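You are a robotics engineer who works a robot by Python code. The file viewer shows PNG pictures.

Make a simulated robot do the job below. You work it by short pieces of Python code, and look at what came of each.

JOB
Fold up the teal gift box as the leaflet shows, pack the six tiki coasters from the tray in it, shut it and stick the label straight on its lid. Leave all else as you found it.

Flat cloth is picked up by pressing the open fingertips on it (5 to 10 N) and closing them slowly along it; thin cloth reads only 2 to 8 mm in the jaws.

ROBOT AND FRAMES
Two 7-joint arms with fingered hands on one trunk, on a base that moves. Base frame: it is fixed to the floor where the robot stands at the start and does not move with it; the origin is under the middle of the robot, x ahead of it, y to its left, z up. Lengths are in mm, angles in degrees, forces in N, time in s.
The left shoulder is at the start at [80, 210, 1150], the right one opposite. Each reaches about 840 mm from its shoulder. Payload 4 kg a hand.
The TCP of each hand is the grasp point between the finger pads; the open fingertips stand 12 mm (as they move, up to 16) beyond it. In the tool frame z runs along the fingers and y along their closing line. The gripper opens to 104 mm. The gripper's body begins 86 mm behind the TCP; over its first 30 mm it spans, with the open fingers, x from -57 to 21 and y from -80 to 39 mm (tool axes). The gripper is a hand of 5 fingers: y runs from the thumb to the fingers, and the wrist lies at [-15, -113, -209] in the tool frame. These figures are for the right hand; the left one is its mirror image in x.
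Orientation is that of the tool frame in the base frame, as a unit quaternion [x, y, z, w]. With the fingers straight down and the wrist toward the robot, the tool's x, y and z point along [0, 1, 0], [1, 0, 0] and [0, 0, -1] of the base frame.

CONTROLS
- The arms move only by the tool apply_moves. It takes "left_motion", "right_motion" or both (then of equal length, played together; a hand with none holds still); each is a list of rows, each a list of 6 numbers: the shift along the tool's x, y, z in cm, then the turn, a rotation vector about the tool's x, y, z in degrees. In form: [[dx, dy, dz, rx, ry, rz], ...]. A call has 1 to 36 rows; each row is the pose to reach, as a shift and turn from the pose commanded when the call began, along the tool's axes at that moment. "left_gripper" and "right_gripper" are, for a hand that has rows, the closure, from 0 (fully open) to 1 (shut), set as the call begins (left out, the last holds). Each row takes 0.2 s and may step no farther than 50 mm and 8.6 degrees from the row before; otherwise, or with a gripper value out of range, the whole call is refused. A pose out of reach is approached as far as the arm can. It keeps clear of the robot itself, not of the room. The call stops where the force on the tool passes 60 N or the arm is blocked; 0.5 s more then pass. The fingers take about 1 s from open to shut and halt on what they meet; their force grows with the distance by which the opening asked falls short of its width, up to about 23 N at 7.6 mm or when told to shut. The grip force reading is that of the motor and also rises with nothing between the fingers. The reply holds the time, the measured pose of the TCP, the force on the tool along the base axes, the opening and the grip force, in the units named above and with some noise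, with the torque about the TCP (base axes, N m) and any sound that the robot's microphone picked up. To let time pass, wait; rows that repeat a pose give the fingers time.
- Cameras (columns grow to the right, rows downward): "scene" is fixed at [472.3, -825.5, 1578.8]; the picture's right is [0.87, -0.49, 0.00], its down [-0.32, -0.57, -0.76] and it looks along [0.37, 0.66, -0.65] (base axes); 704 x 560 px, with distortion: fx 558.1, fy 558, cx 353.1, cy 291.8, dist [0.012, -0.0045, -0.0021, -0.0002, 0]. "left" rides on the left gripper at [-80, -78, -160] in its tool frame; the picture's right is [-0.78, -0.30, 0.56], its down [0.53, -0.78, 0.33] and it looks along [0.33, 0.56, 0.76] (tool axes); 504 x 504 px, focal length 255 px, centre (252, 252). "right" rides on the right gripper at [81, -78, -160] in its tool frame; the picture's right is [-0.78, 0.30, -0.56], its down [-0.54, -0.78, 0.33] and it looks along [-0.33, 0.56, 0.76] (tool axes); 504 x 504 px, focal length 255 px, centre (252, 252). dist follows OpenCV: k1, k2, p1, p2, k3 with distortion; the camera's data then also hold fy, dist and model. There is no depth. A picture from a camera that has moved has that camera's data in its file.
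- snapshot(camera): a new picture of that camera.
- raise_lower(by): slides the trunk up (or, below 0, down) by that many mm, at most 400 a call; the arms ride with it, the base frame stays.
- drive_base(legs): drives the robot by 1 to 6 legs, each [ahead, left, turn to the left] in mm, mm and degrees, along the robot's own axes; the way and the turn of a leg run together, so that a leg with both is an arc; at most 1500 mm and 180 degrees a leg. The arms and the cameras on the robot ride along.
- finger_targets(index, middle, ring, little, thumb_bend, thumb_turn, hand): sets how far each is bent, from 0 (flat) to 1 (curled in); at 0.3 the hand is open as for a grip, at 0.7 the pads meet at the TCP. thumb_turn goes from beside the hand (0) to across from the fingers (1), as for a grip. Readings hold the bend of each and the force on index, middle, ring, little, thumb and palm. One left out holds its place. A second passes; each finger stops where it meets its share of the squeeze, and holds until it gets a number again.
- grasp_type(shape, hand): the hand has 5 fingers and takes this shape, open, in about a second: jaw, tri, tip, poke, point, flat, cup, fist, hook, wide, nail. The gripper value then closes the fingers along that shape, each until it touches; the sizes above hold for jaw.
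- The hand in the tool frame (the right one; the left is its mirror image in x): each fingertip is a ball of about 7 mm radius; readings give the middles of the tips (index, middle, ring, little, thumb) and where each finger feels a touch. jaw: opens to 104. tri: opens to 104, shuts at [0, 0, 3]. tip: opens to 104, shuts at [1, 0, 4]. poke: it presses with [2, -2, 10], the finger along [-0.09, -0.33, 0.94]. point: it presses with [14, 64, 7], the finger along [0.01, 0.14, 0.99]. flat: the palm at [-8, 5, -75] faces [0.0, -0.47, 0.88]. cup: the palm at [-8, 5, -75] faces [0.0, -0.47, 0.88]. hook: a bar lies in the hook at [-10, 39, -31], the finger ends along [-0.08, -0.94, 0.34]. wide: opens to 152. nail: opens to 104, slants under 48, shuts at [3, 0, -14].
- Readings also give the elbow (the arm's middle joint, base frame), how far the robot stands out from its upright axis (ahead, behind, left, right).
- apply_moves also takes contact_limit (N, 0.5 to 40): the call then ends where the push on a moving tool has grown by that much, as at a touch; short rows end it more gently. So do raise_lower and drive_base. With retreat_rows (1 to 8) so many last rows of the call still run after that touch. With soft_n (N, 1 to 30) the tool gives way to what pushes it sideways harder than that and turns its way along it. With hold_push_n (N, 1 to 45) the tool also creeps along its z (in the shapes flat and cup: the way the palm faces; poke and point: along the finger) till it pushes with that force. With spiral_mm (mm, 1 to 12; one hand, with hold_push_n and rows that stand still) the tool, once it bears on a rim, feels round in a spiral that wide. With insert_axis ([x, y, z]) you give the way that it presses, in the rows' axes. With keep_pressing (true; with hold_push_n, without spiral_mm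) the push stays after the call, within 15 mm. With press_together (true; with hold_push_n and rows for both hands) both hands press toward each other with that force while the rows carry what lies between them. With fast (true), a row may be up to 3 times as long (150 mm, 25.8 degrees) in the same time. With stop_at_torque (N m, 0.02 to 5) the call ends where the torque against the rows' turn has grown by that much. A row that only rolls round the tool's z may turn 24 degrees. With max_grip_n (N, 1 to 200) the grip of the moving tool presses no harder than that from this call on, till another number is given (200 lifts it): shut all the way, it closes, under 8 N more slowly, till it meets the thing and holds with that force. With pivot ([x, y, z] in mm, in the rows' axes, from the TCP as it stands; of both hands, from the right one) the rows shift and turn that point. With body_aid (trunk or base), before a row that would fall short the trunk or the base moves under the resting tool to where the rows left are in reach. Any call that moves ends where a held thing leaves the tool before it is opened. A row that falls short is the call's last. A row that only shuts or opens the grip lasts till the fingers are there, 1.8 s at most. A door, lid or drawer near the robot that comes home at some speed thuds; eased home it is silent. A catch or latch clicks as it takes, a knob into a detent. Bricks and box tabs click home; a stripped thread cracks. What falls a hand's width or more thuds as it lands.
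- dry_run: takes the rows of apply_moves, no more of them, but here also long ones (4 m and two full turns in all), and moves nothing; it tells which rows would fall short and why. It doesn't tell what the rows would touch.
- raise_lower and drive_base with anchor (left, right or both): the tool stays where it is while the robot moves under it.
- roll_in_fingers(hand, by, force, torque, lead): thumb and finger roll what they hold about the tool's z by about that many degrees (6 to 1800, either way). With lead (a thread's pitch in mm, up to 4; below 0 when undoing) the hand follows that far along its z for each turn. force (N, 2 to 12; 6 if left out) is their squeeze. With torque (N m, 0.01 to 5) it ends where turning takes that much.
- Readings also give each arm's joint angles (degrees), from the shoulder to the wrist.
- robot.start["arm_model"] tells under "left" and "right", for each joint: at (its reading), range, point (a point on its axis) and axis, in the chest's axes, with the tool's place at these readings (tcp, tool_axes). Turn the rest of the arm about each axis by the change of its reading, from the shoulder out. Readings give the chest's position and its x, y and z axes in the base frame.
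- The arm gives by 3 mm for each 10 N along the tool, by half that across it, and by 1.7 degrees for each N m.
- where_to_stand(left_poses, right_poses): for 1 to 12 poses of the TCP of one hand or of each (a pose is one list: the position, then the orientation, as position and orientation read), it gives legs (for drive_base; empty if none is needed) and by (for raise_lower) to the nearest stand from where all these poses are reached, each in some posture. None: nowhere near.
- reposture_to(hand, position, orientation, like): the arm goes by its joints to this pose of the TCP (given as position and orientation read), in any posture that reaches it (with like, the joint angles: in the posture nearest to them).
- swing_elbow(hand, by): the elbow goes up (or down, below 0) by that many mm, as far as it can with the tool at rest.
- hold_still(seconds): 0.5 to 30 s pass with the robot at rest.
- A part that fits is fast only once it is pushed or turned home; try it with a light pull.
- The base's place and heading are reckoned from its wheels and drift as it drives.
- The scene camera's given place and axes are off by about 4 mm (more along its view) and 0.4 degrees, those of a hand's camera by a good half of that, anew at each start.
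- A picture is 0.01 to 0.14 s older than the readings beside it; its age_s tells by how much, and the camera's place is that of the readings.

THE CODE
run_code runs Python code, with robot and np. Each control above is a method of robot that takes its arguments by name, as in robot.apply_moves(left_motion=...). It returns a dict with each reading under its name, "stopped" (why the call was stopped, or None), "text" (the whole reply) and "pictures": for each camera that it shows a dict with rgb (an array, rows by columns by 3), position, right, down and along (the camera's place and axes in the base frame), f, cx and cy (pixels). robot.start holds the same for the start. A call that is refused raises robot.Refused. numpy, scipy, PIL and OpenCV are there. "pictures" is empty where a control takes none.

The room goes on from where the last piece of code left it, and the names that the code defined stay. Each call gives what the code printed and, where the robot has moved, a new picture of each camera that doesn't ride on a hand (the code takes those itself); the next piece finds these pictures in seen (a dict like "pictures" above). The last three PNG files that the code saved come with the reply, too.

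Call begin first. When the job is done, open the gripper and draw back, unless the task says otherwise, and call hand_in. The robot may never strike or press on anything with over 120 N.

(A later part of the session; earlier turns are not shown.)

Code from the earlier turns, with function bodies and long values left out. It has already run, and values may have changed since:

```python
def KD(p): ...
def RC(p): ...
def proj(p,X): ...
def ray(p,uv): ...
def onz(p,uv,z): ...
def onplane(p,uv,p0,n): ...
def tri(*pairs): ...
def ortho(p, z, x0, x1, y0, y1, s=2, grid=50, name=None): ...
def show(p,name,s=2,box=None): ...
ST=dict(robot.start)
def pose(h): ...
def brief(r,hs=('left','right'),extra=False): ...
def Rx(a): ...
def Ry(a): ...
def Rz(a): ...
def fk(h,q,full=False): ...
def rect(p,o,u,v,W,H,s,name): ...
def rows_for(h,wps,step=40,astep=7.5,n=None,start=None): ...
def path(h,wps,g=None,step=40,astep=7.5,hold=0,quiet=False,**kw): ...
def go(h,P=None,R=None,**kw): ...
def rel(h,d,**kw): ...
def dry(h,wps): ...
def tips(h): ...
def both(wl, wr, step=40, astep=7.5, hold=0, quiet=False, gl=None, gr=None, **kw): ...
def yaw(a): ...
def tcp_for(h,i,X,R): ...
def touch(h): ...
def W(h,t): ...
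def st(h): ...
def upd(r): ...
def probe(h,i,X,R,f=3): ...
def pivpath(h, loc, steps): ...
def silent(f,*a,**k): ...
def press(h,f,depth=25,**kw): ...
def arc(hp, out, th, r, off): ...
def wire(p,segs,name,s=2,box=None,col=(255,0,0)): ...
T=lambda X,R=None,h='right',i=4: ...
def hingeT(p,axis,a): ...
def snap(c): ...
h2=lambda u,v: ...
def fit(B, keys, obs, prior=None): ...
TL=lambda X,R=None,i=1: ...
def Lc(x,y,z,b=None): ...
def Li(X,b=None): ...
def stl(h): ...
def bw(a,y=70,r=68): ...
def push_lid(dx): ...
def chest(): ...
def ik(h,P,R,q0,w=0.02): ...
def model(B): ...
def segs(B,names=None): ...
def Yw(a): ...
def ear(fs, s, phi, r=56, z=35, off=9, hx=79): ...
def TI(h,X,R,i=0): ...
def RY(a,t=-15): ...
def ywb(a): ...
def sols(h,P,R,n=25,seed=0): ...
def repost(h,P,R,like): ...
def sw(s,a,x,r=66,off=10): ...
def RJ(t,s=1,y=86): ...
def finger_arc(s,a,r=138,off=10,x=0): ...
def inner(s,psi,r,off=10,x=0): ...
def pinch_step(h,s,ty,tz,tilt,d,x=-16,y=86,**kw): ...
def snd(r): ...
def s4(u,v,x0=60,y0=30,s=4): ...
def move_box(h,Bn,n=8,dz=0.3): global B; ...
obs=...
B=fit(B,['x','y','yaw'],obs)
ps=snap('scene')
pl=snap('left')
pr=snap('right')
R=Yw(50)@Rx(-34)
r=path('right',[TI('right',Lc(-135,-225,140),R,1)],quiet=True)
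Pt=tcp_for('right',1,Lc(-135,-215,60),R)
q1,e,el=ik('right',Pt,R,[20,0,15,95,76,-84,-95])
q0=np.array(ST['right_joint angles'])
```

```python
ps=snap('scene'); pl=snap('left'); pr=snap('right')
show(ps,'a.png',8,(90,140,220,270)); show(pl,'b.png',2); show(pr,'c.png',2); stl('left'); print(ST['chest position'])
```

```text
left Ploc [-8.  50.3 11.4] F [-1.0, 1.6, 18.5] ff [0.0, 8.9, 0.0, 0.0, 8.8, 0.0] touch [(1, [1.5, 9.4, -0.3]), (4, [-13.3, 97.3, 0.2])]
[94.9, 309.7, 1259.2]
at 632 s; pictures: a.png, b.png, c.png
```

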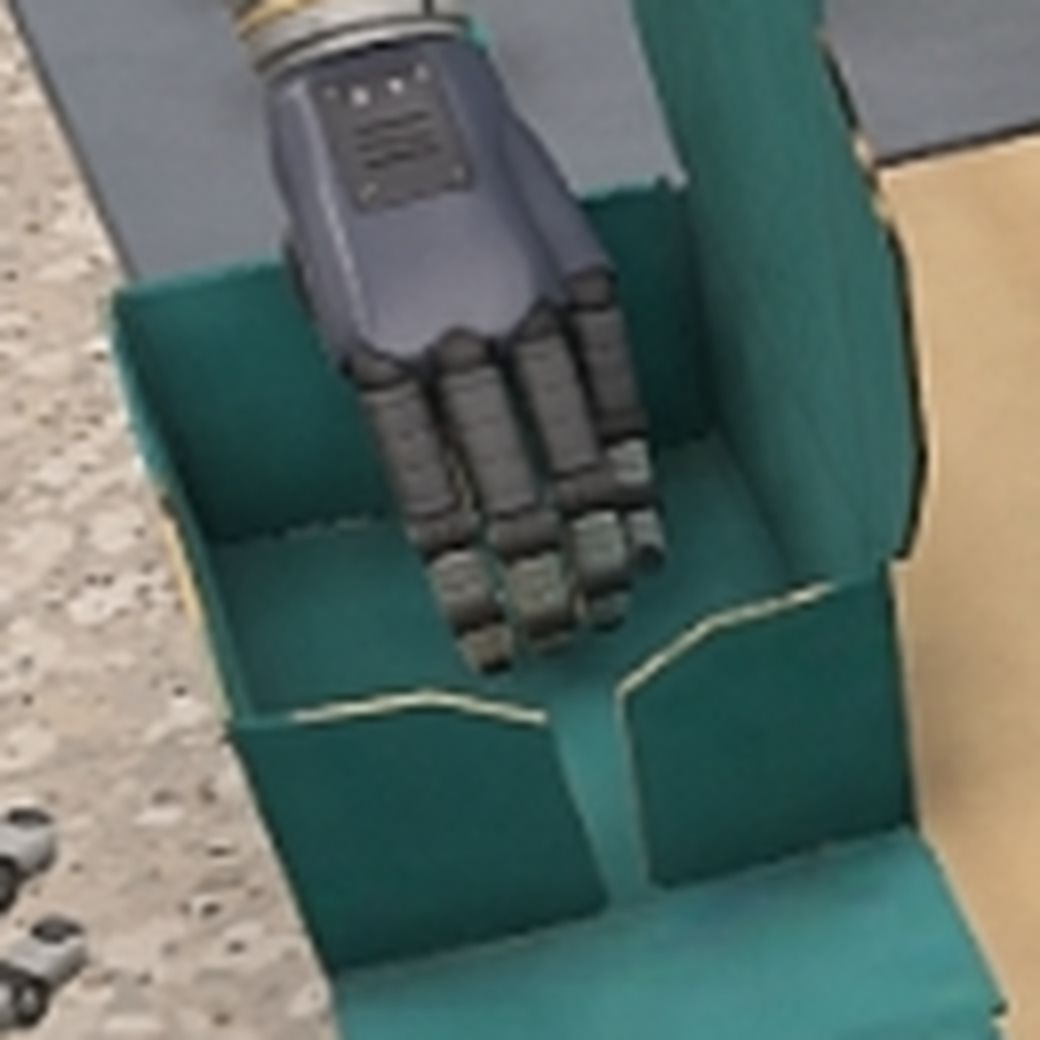

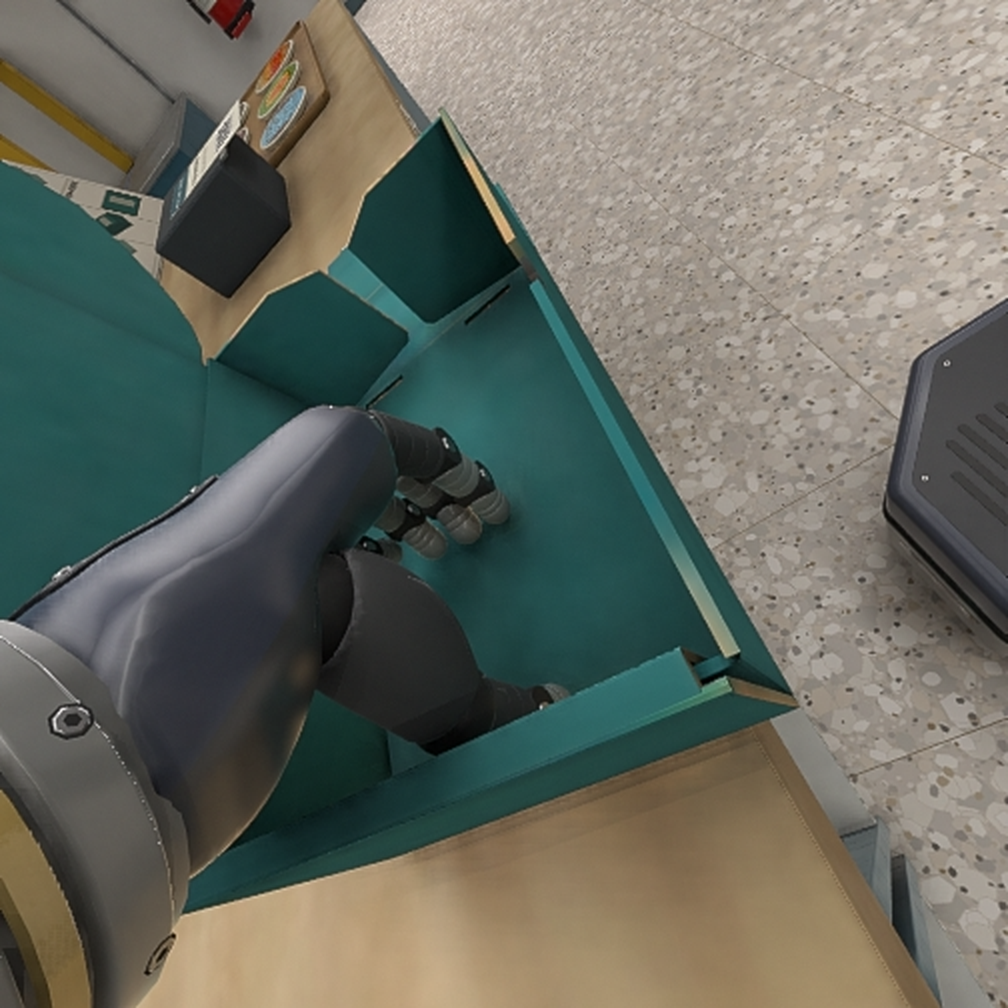

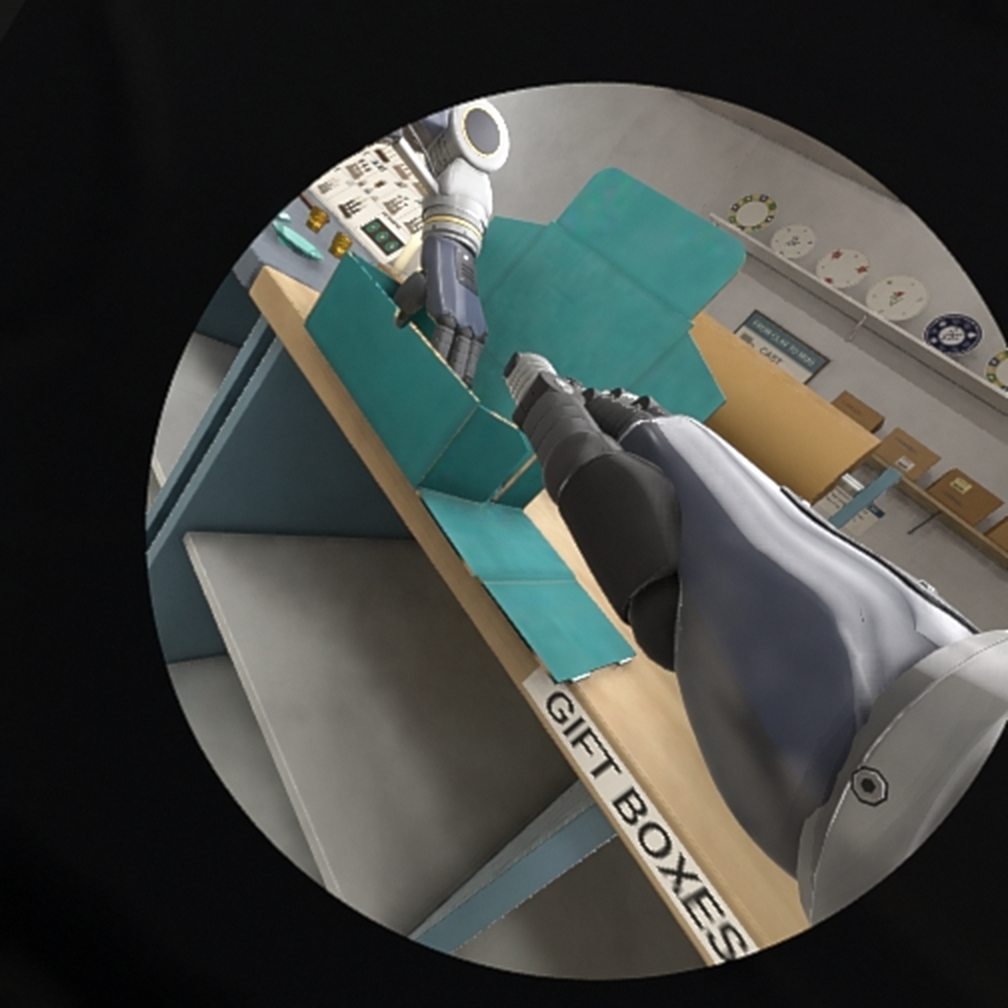

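```python
LOG=[]
_upd0=upd
def upd(r):
    r=_upd0(r)
    for l in r['text'].split('\n'):
        if l.startswith('heard'): LOG.append((r.get('time_s'),l)); print('!!',r.get('time_s'),l)
    return r
R=Yw(50)@Rx(-34)
r=repost('right',Pt,R,[20,0,15,95,76,-84,-95])
r=path('right',[TI('right',Lc(-115,-186,-22),R,1)],quiet=True); stl('right')
r=path('right',[TI('right',Lc(-73,-186,-22),R,1)],step=10,contact_limit=5,quiet=True); stl('right'); print(Li(tips('right')), ST['right_joint angles'])
pr=snap('right'); wire(pr,segs(B),'c.png',2)
```

```text
ik [  27.7  -14.2   30.4   95.6   76.  -101.7 -101.3] 0.0 [ 98. 150. 972.]
t=633.0 stop=None
 right p=[393.1, 59.3, 847.6] F=[-0.6, -1.4, 0.3] w=0.0 ff=[0.0, 0.0, 0.1, 0.1, 0.0, 0.1]
    j=[28.4, -14.0, 30.4, 95.1, 76.1, -102.2, -101.7] el=[101.0, 149.7, 976.4] tips=[[10.5, 92.4, -19.9], [-10.7, 106.2, -19.4], [-32.0, 98.2, -24.3], [-54.4, 73.1, -33.2], [39.9, 55.5, -46.7]]
  # left_still pressing with: 18
  # left_touch: [-, [7.9, 41.4, 12.0], -, -, [-3.8, -46.2, 11.1]]
right Ploc [-175.5 -239.9  -95. ] F [0.2, 0.4, -0.2] ff [0.1, 0.0, 0.0, 0.0, 0.0, 0.0] touch []
right Ploc [-127.  -236.5  -99.3] F [0.8, -0.4, 0.3] ff [0.1, 0.0, 0.1, 0.1, 0.0, 0.1] touch []
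[[ -93.7 -178.8  -30.5]
 [ -69.5 -183.6  -24. ]
 [ -59.1 -204.4  -24.3]
 [ -58.4 -238.6  -30.9]
 [-145.  -195.4  -29.7]] [24.1, -7.0, 21.3, 75.1, 73.8, -85.7, -111.5]
at 636 s; pictures: scene, c.png
```

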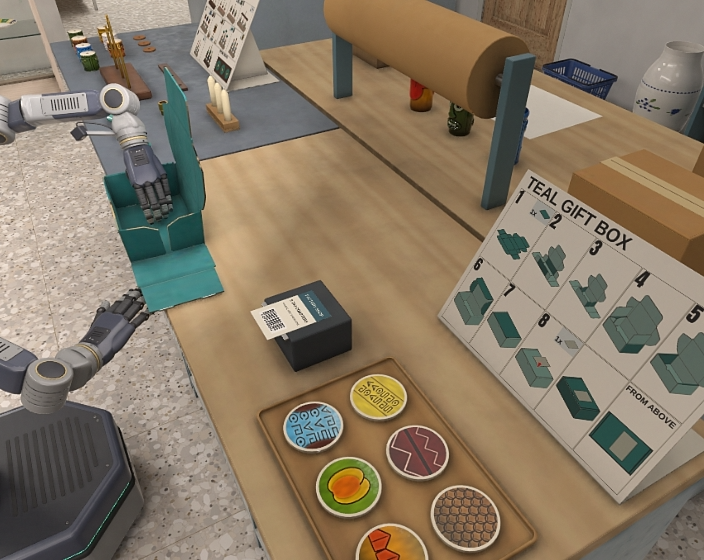

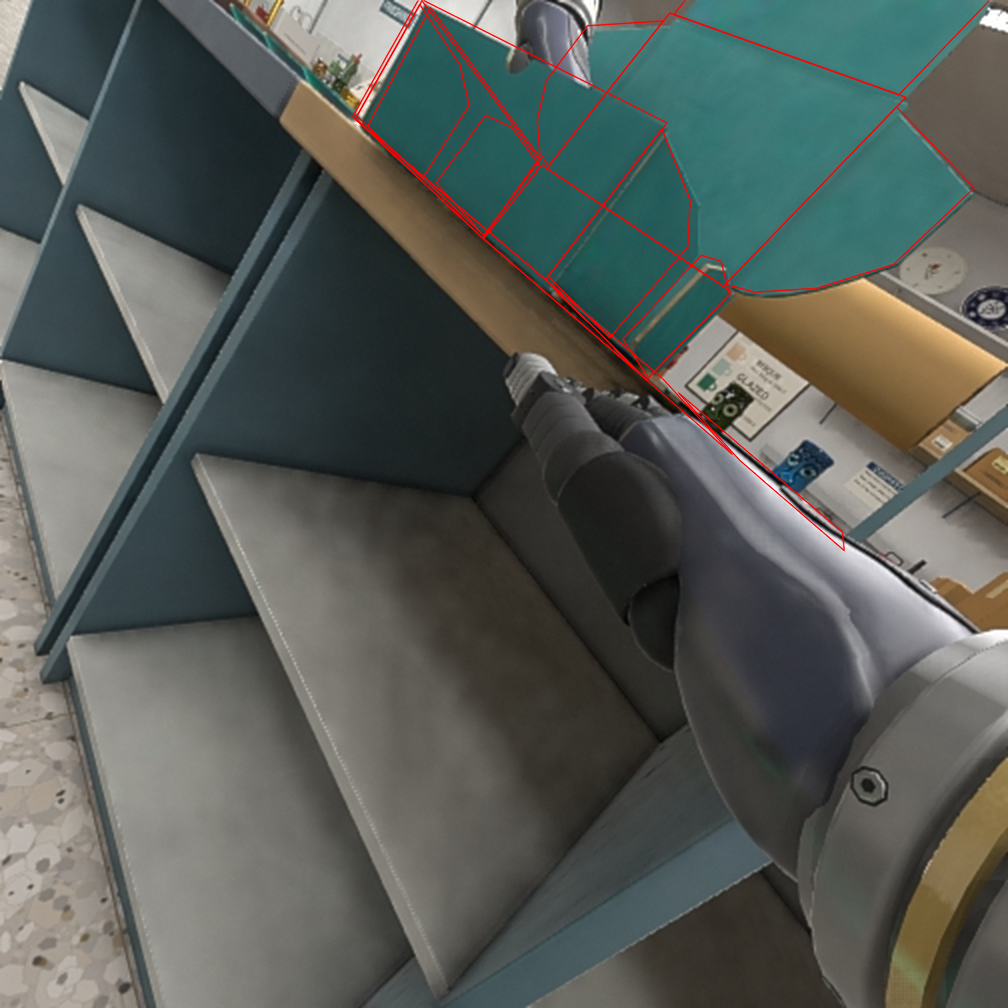

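```python
s=-1;h='right'
R=Yw(50)@Rx(-34)
wp=[TI(h,sw(s,a,x),R,1) for a,x in [(0,-73),(6,-73),(12,-73),(18,-73)]]
r=path(h,wp,step=6,contact_limit=12,quiet=True); stl(h)
wp=[TI(h,sw(s,a,x),R,1) for a,x in [(24,-69),(30,-65),(36,-61),(42,-57)]]
r=path(h,wp,step=6,contact_limit=12,quiet=True); stl(h); stl('left')
ps=snap('scene'); pl=snap('left')
wire(ps,segs(dict(B,sideR=42)),'a.png',4,(60,30,320,360)); wire(pl,segs(dict(B,sideR=42)),'b.png',2)
```

```text
right Ploc [-133.2 -238.3  -67.9] F [-0.1, -1.1, -1.3] ff [0.0, 2.1, 0.1, 0.0, 0.0, 0.1] touch [(1, [-78.2, -184.7, 12.6])]
right Ploc [-114.6 -225.2  -36.5] F [-0.3, -1.1, -2.0] ff [0.0, 2.4, 0.1, 0.0, 0.0, 0.0] touch [(1, [-55.0, -164.0, 43.8])]
left Ploc [-8.1 50.  11.1] F [-0.6, 1.3, 18.3] ff [11.1, 0.1, 0.1, 0.1, 7.2, 0.0] touch [(0, [-17.0, 7.9, -0.8]), (4, [-13.7, 96.9, -0.5])]
at 641 s; pictures: scene, a.png, b.png
```

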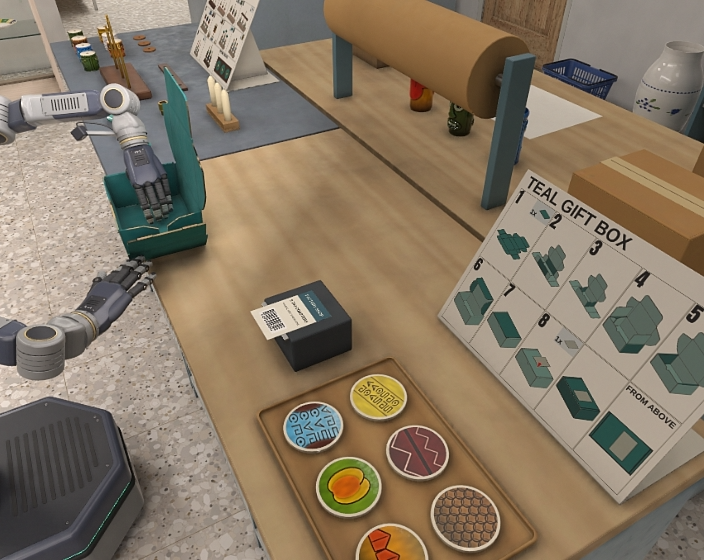

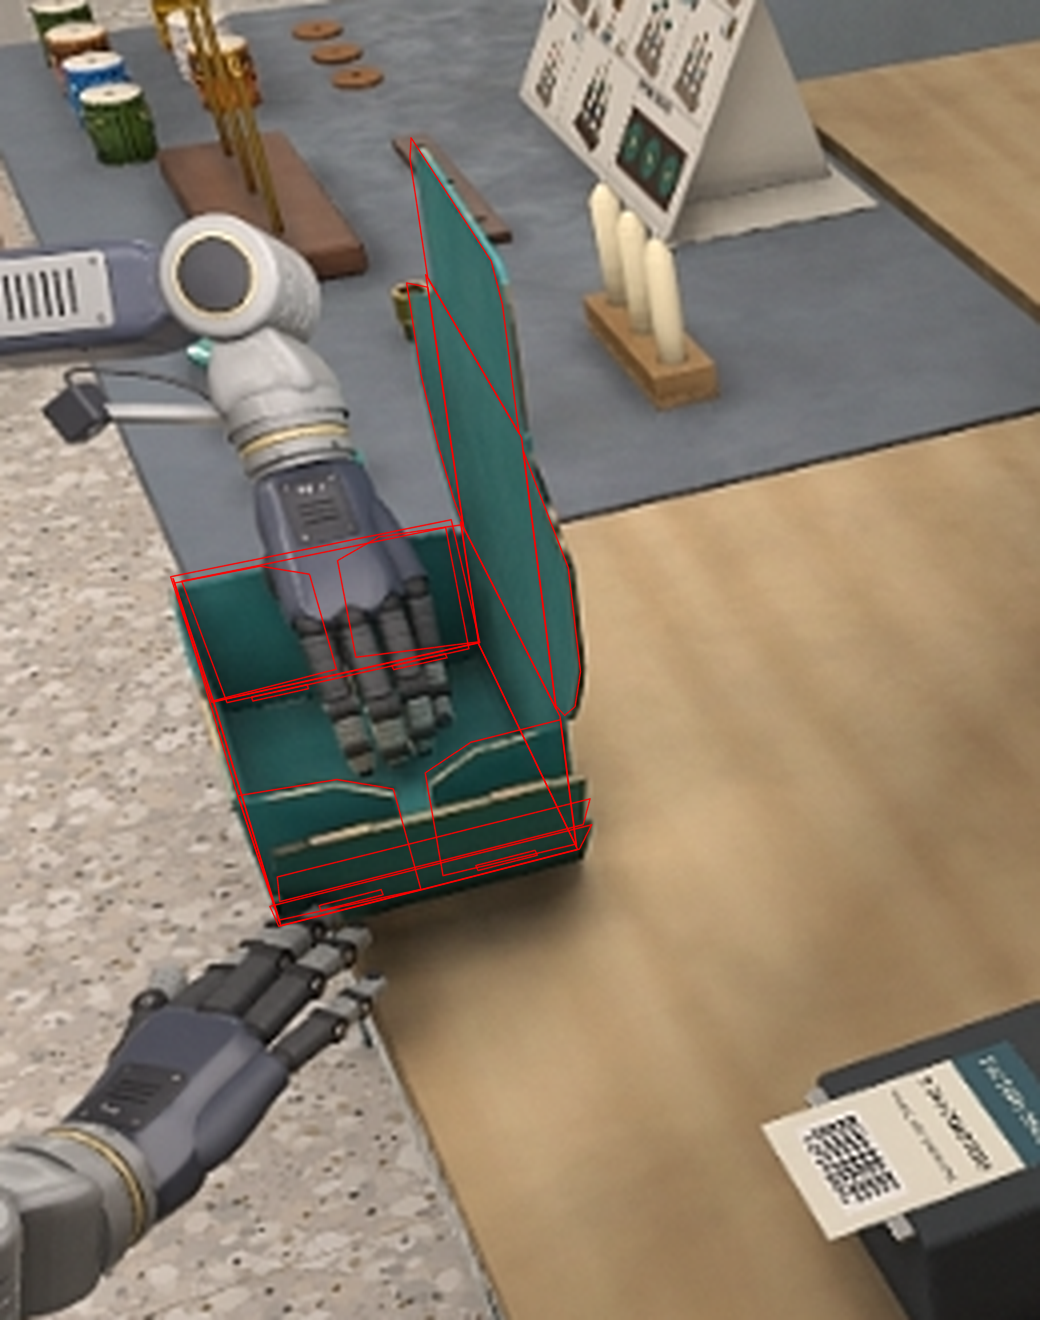

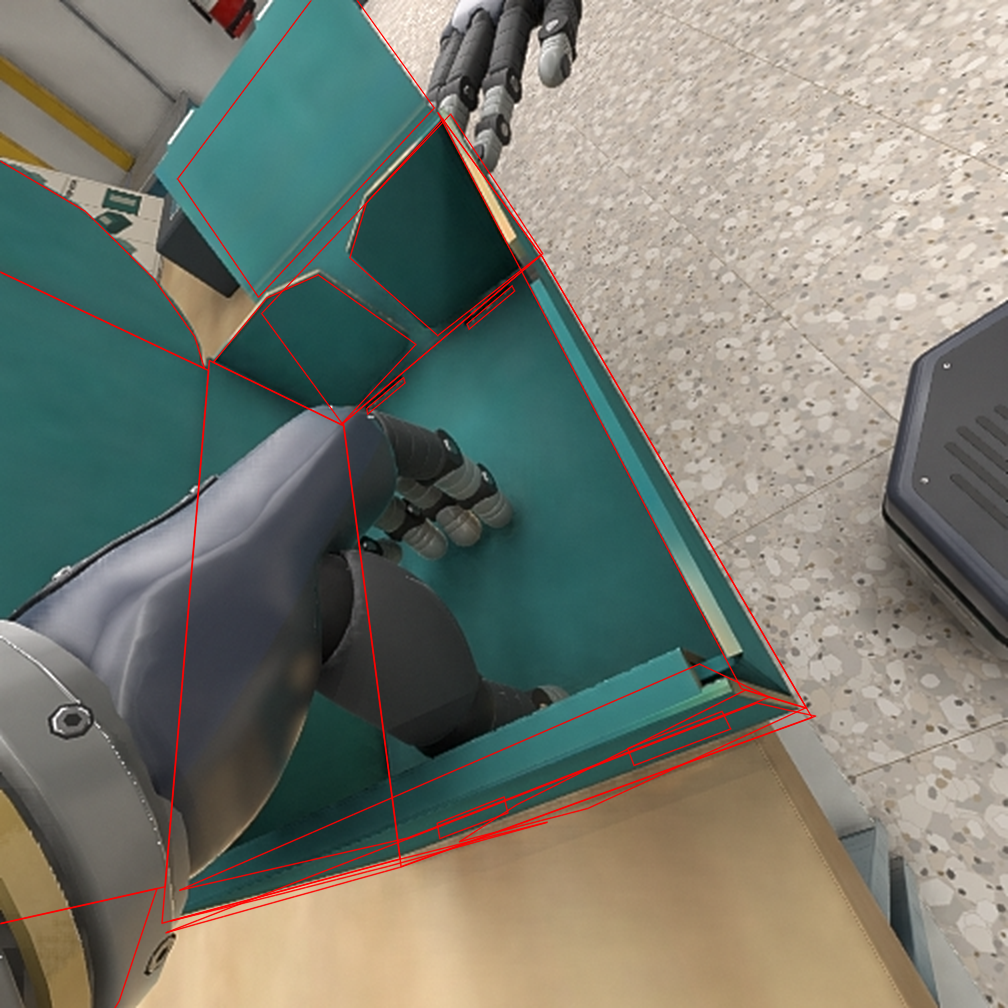

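```python
seq=[(50,-52,54,-33),(58,-49,59,-32),(66,-46,64,-30),(74,-43,68,-28),(81,-41,72,-27),(87,-40,75,-26)]
wp=[TI(h,sw(s,a,x),Yw(y)@Rx(t),1) for a,x,y,t in seq]
r=path(h,wp[:4],step=8,astep=3,contact_limit=12,quiet=True); stl(h)
r=path(h,wp[4:],step=8,astep=3,contact_limit=8,quiet=True,hold=1); stl(h); stl('left'); print(Li(tips(h)),ST['right_joint angles'])
ps=snap('scene'); pl=snap('left')
wire(ps,segs(dict(B,sideR=87)),'a.png',4,(60,30,320,360)); wire(pl,segs(dict(B,sideR=87)),'b.png',2)
```

```text
right Ploc [ -81.4 -222.1   -7.9] F [0.2, -1.8, -0.9] ff [0.0, 1.8, 0.0, 0.0, 0.0, 0.0] touch [(1, [-40.8, -138.3, 62.6])]
right Ploc [ -74.  -214.8   -0.1] F [0.5, -2.0, -1.4] ff [0.0, 1.6, 0.0, 0.1, 0.0, 0.1] touch [(1, [-42.7, -125.3, 67.7])]
left Ploc [-7.9 50.3 10.9] F [-0.5, 0.7, 16.4] ff [6.8, 1.9, 0.0, 0.1, 8.8, 0.0] touch [(0, [-16.3, 7.7, -0.5]), (1, [1.1, 10.7, 0.6]), (4, [-13.5, 97.8, -0.4])]
[[ -65.4 -140.2   59.4]
 [ -40.8 -133.6   66.2]
 [ -23.1 -148.3   65. ]
 [  -8.6 -180.1   58.3]
 [-104.9 -176.4   66.4]] [19.8, 13.1, 15.5, 80.5, 59.5, -106.4, -94.9]
at 645 s; pictures: scene, a.png, b.png
```

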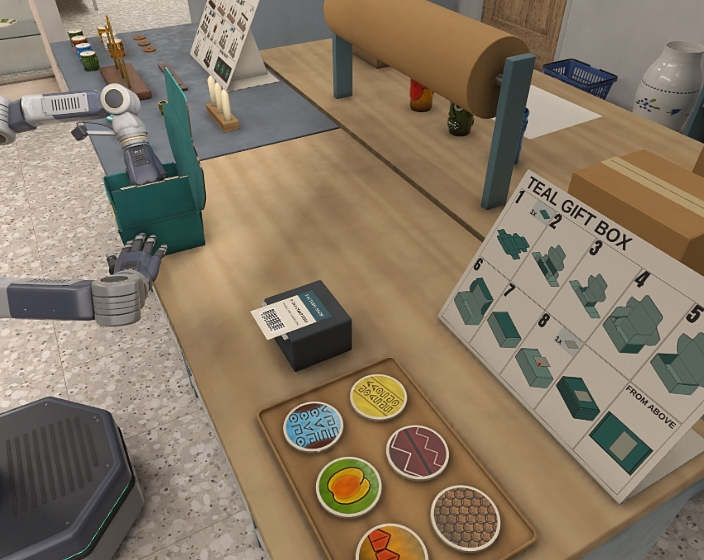

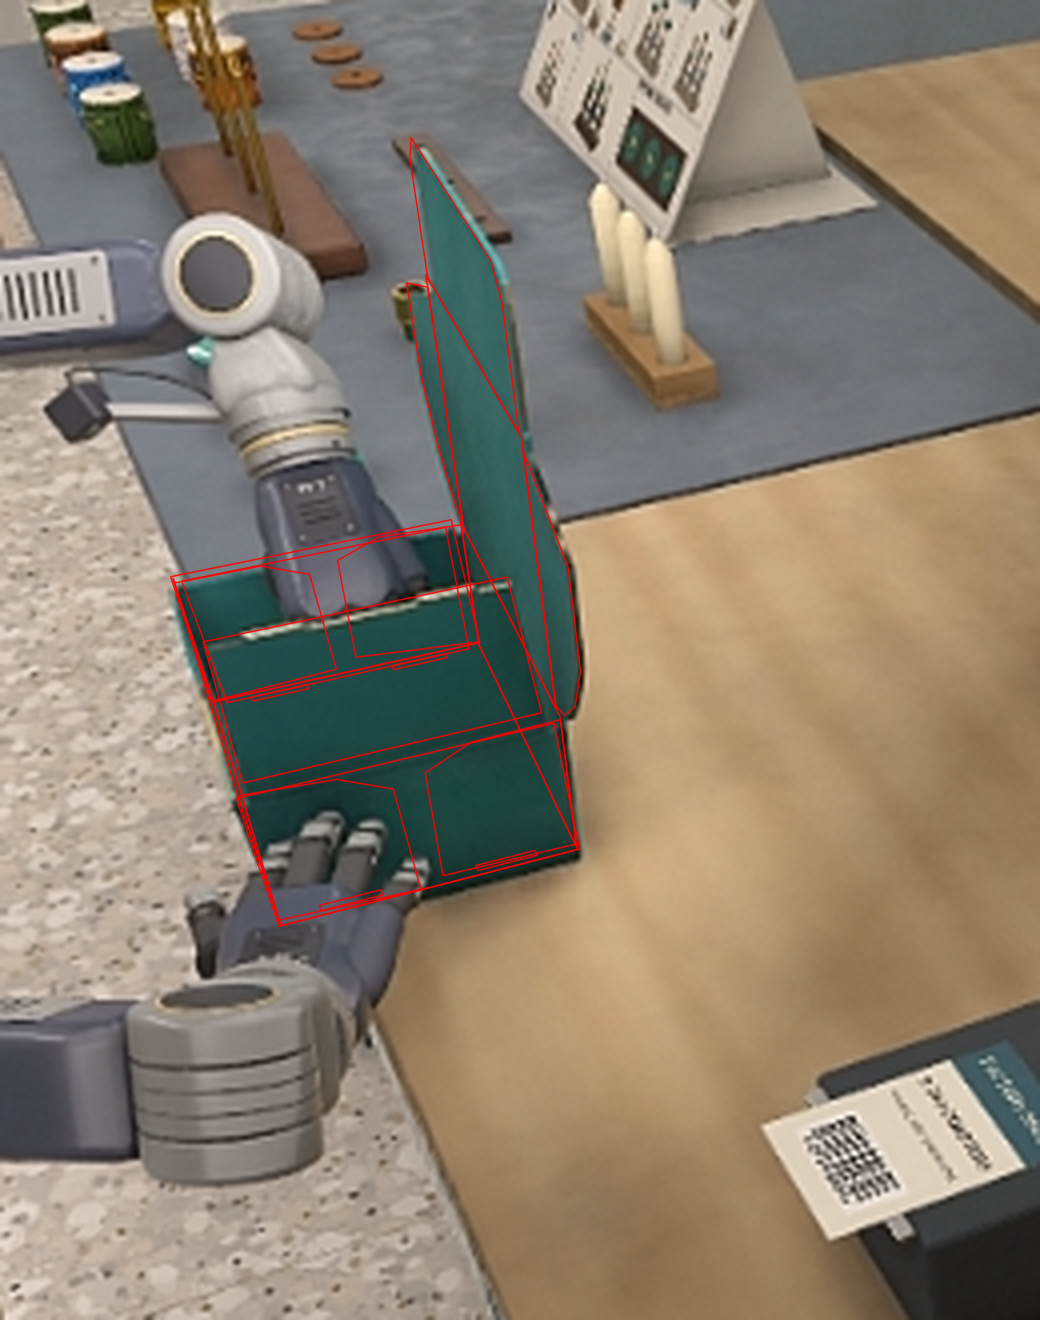

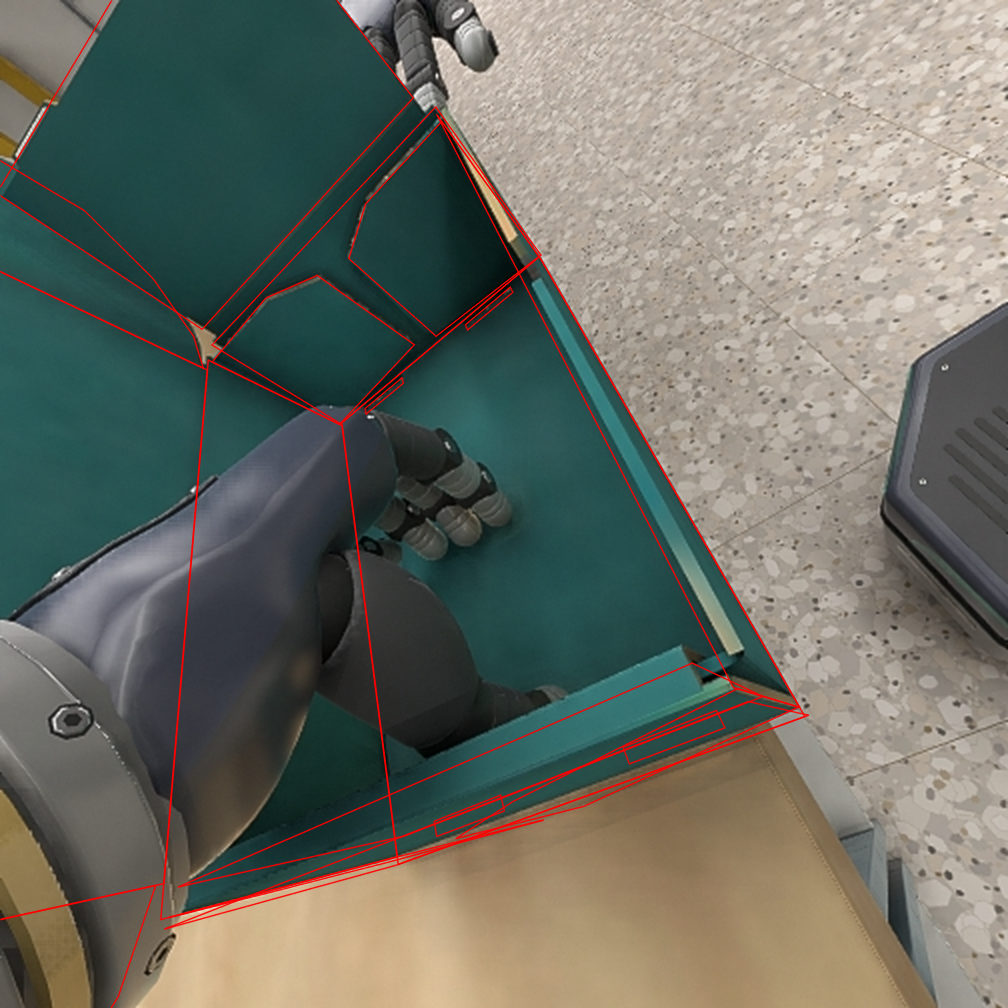

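```python
R=Yw(75)@Rx(-26)
r=path(h,[TI(h,sw(s,a,-40),R,1) for a in (78,68,58,50,42)],step=12,quiet=True); stl(h)
r=path(h,[TI(h,Lc(-45,-250,60),R,1),TI(h,Lc(-30,-290,100),Yw(80)@Rx(-30),1)],step=25,quiet=True); stl(h)
r=upd(robot.grasp_type(shape='jaw',hand='right'))
r=rel(h,[0,0,0.01],g=0.35,hold=8,quiet=True); brief(r,(h,),True)
ps=snap('scene'); pl=snap('left'); pr=snap('right')
wire(ps,segs(dict(B,sideR=52)),'a.png',4,(60,30,320,360)); wire(pl,segs(dict(B,sideR=52)),'b.png',2); wire(pr,segs(dict(B,sideR=52)),'c.png',2)
R=RJ(-48,s)
for a in (36,42,60,90): 
    P=tcp_for(h,0,finger_arc(s,a),R); print(a,Li(P),Li(P+R@np.array(ST['right_fingertips'][4])),ik(h,P,R,ST['right_joint angles']))
```

```text
right Ploc [ -74.5 -256.4  -30.8] F [-0.5, -0.8, 0.2] ff [0.1, 0.1, 0.0, 0.0, 0.0, 0.1] touch []
right Ploc [ -54.4 -369.2   31. ] F [-0.5, 0.2, -0.2] ff [0.0, 0.0, 0.0, 0.0, 0.0, 0.1] touch []
t=651.3 stop=None
 right p=[525.2, -50.0, 894.0] F=[0.1, 0.2, -0.8] w=67.5 ff=[0.1, 0.0, 0.0, 0.0, 0.0, 0.0]
    j=[55.7, 39.2, -16.7, 49.2, 72.9, -115.6, -105.7] el=[269.6, -45.8, 1015.2] tips=[[5.9, 40.9, 3.9], [-10.9, 40.9, 3.9], [-26.4, 41.8, -0.4], [-42.3, 39.6, -11.4], [-0.1, -41.7, 2.9]]
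  # left_mean force: [-0.36, 1.49, 16.82]
  # left_still pressing with: 18
  # left_touch: [[-9.9, 43.2, 11.6], [7.5, 40.3, 12.1], -, -, [-4.9, -46.6, 10.7]]
  # right_mean force: [-0.18, -0.04, -0.25]
  # right joints allow a turn about the tool's z of: [180.0, -70.0]
36 [   3.8 -267.6   45.2] [   2.1 -293.3   12.3] (array([  38.4,   44.8,  -11.1,   28.4,   84.9, -112.6, -110.9]), 0.0, array([ 327.,  -27., 1033.]))
42 [   3.8 -259.3   57.1] [   2.1 -285.    24.2] (array([  38.2,   42.9,  -11.3,   34. ,   86.4, -112.2, -106.9]), 0.0, array([ 321.,  -22., 1027.]))
60 [   3.8 -227.8   86.7] [   2.1 -253.5   53.8] (array([  36.6,   38.3,  -12.3,   47.1,   90.3, -109.6,  -97.3]), 0.0, array([ 309.,   -7., 1013.]))
90 [   3.8 -160.1  110.2] [   2.1 -185.8   77.3] (array([  31.9,   32.9,  -15.3,   60.2,   93.5, -101.4,  -88.8]), 0.0, array([296.,  16., 998.]))
at 651 s; pictures: scene, a.png, b.png, c.png
```

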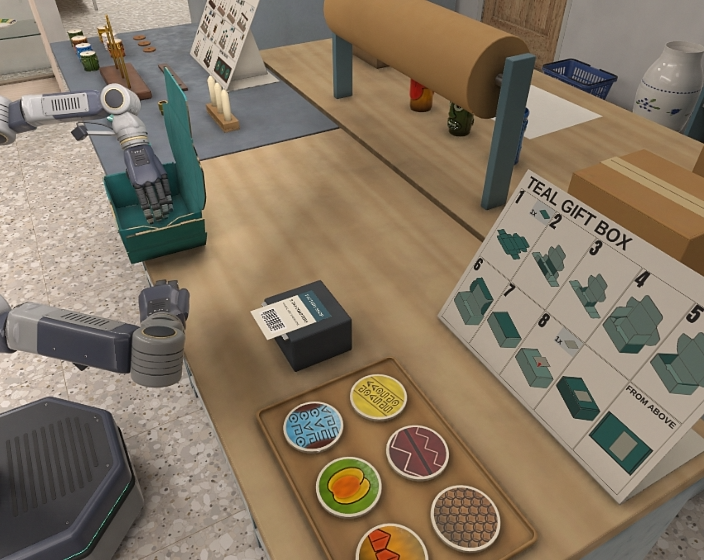

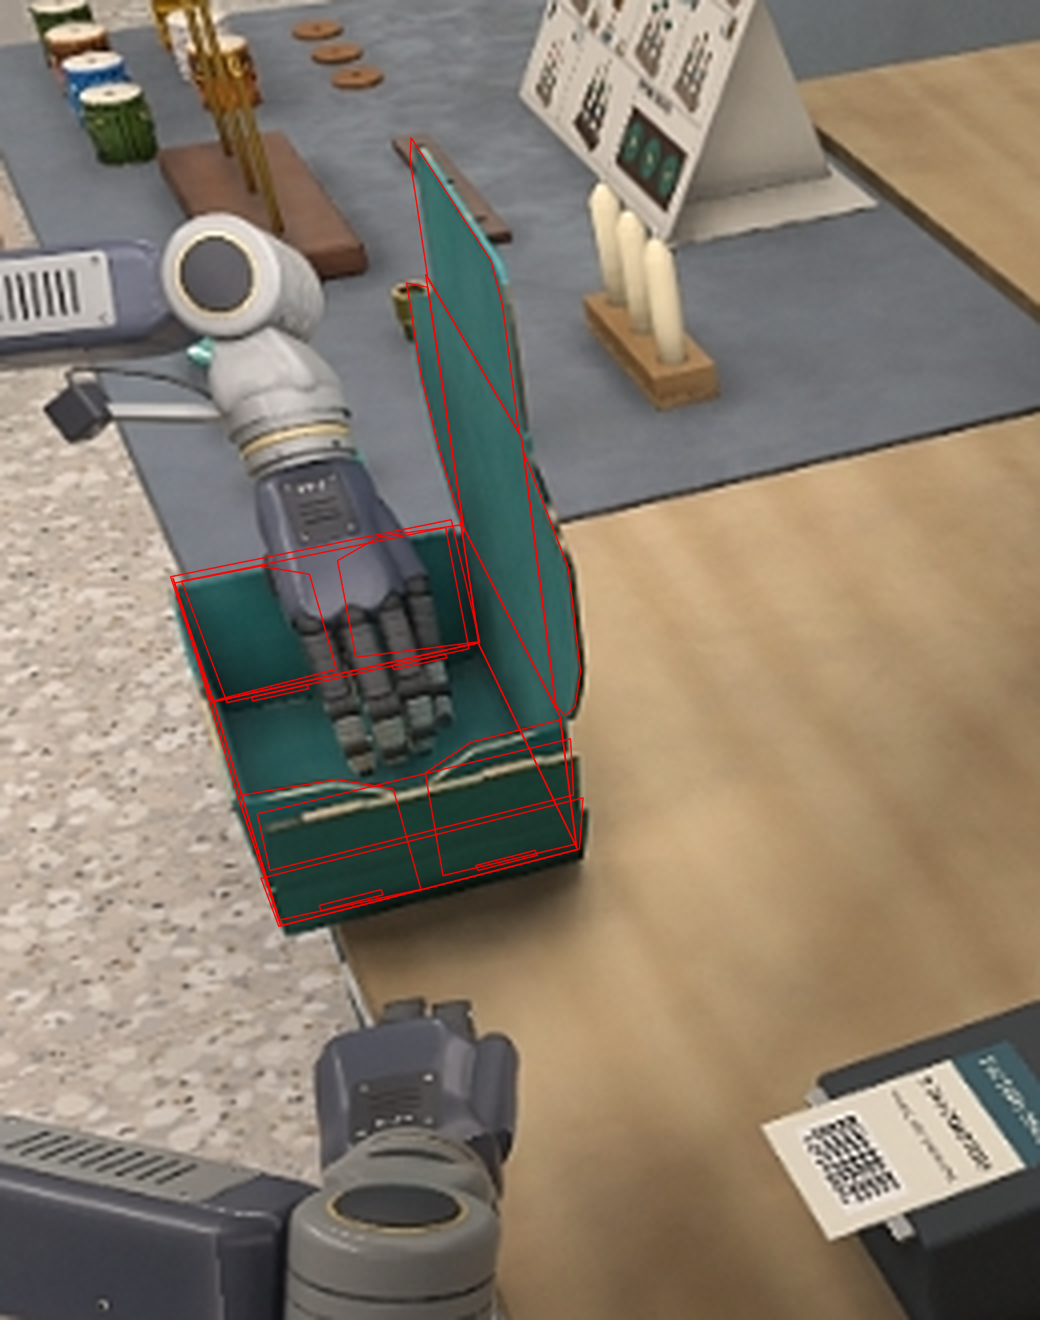

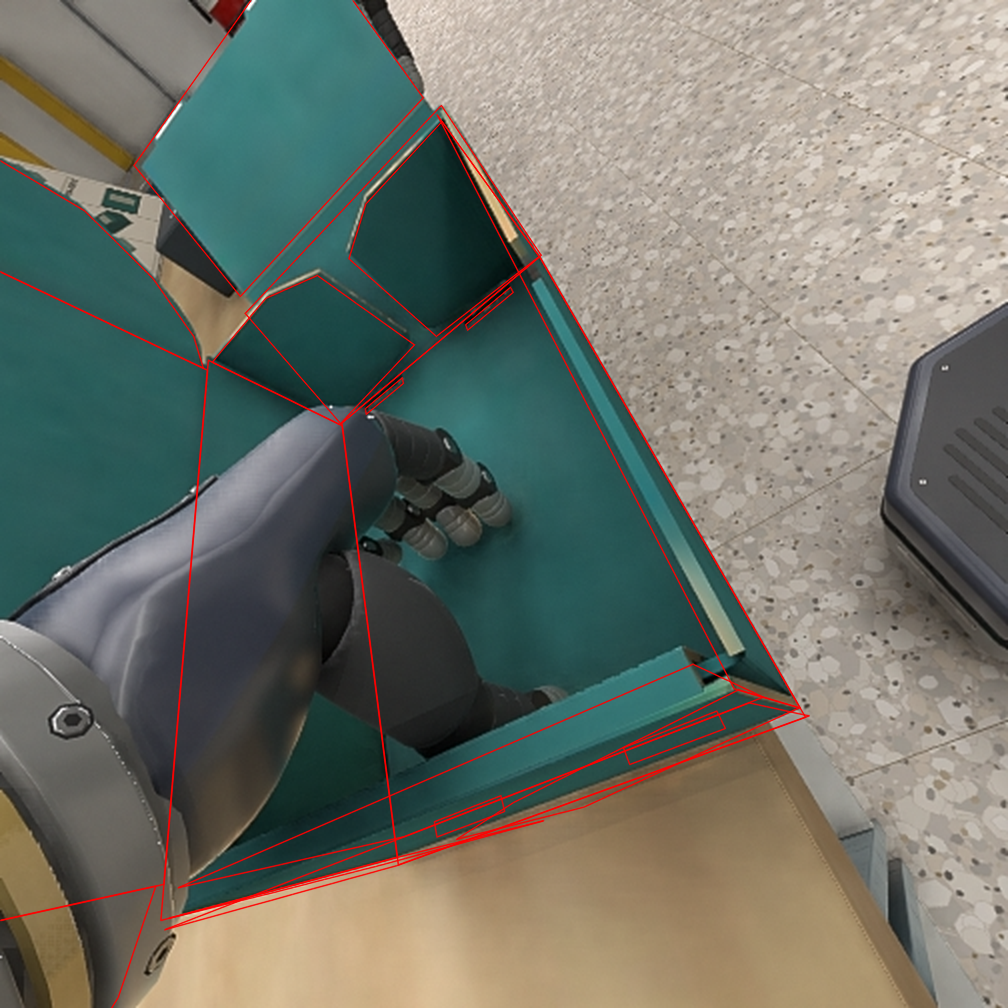

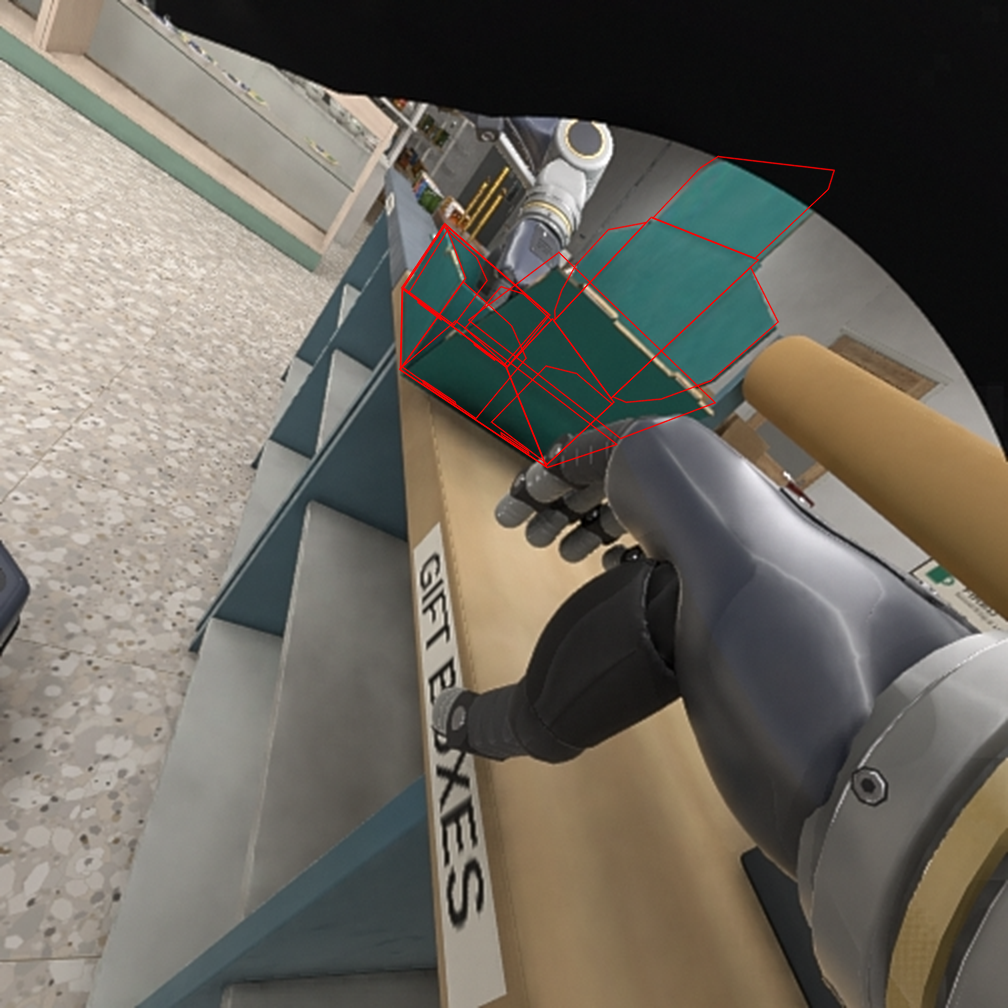

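```python
B['y']-=1.0
R=RJ(-48,s)
r=path(h,[(pose(h)[0]+[0,10,35],Yw(83)@Rx(-40)),TI(h,Lc(-12,-275,92),R)],step=25,quiet=True); stl(h)
r=path(h,[TI(h,finger_arc(s,a,x=-6),R) for a in (40,48,56,64,72,80)],step=15,contact_limit=10,quiet=True); stl(h)
r=path(h,[TI(h,finger_arc(s,a,x=-3),R) for a in (85,90)],step=8,contact_limit=10,quiet=True); stl(h); print(ST['right_joint angles'])
seq=[(10,54,-48),(20,55,-48),(32,56,-48),(45,57,-47)]
for psi,rr,t in seq:
    r=path(h,[TI(h,inner(s,psi,rr),RJ(t,s))],step=5,contact_limit=15,quiet=True); stl(h)
stl('left')
ps=snap('scene'); pl=snap('left'); pr=snap('right')
b=dict(B,sideR=90,ridgeR=22,inR=23)
wire(ps,segs(b),'a.png',4,(60,30,320,360)); show(pl,'b.png',2); show(pr,'c.png',2)
```

```text
right Ploc [  -7.4 -306.7   65.7] F [-1.0, -0.3, -0.3] ff [0.0, 0.1, 0.0, 0.0, 0.0, 0.0] touch []
right Ploc [  -2.7 -183.1  107.3] F [1.0, 0.3, -0.9] ff [0.1, 0.2, 0.1, 0.0, 0.0, 0.1] touch []
right Ploc [   2.7 -161.5  108.1] F [0.2, -0.4, -1.5] ff [0.8, 0.0, 0.0, 0.1, 0.0, 0.0] touch [(0, [-4.6, -122.8, 132.9])]
[41.9, 34.9, -32.8, 60.5, 103.0, -96.4, -89.7]
right Ploc [   4.4 -145.5  114.8] F [-0.3, 0.1, -0.3] ff [0.7, 0.1, 0.1, 0.0, 0.0, 0.0] touch [(0, [-2.8, -106.8, 140.4])]
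right Ploc [   4.1 -136.7  113.2] F [-0.8, -2.3, -0.4] ff [1.5, 0.0, 0.0, 0.1, 0.0, 0.0] touch [(0, [-3.2, -97.9, 137.6])]
right Ploc [   1.6 -124.9  111.1] F [-0.4, -0.6, -0.1] ff [1.9, 0.1, 0.0, 0.1, 0.0, 0.0] touch [(0, [-6.6, -86.0, 137.3])]
right Ploc [   4.1 -113.4  107. ] F [-0.9, -0.9, 0.8] ff [0.2, 1.6, 0.1, 0.0, 0.1, 0.0] touch [(1, [13.7, -78.1, 127.9])]
left Ploc [-8.  51.  10.9] F [0.5, 1.4, 18.8] ff [7.9, 1.8, 0.0, 0.0, 9.3, 0.0] touch [(0, [-17.1, 7.5, 0.6]), (1, [2.1, 11.3, 0.4]), (4, [-13.1, 97.8, -0.3])]
at 665 s; pictures: scene, a.png, b.png, c.png
```

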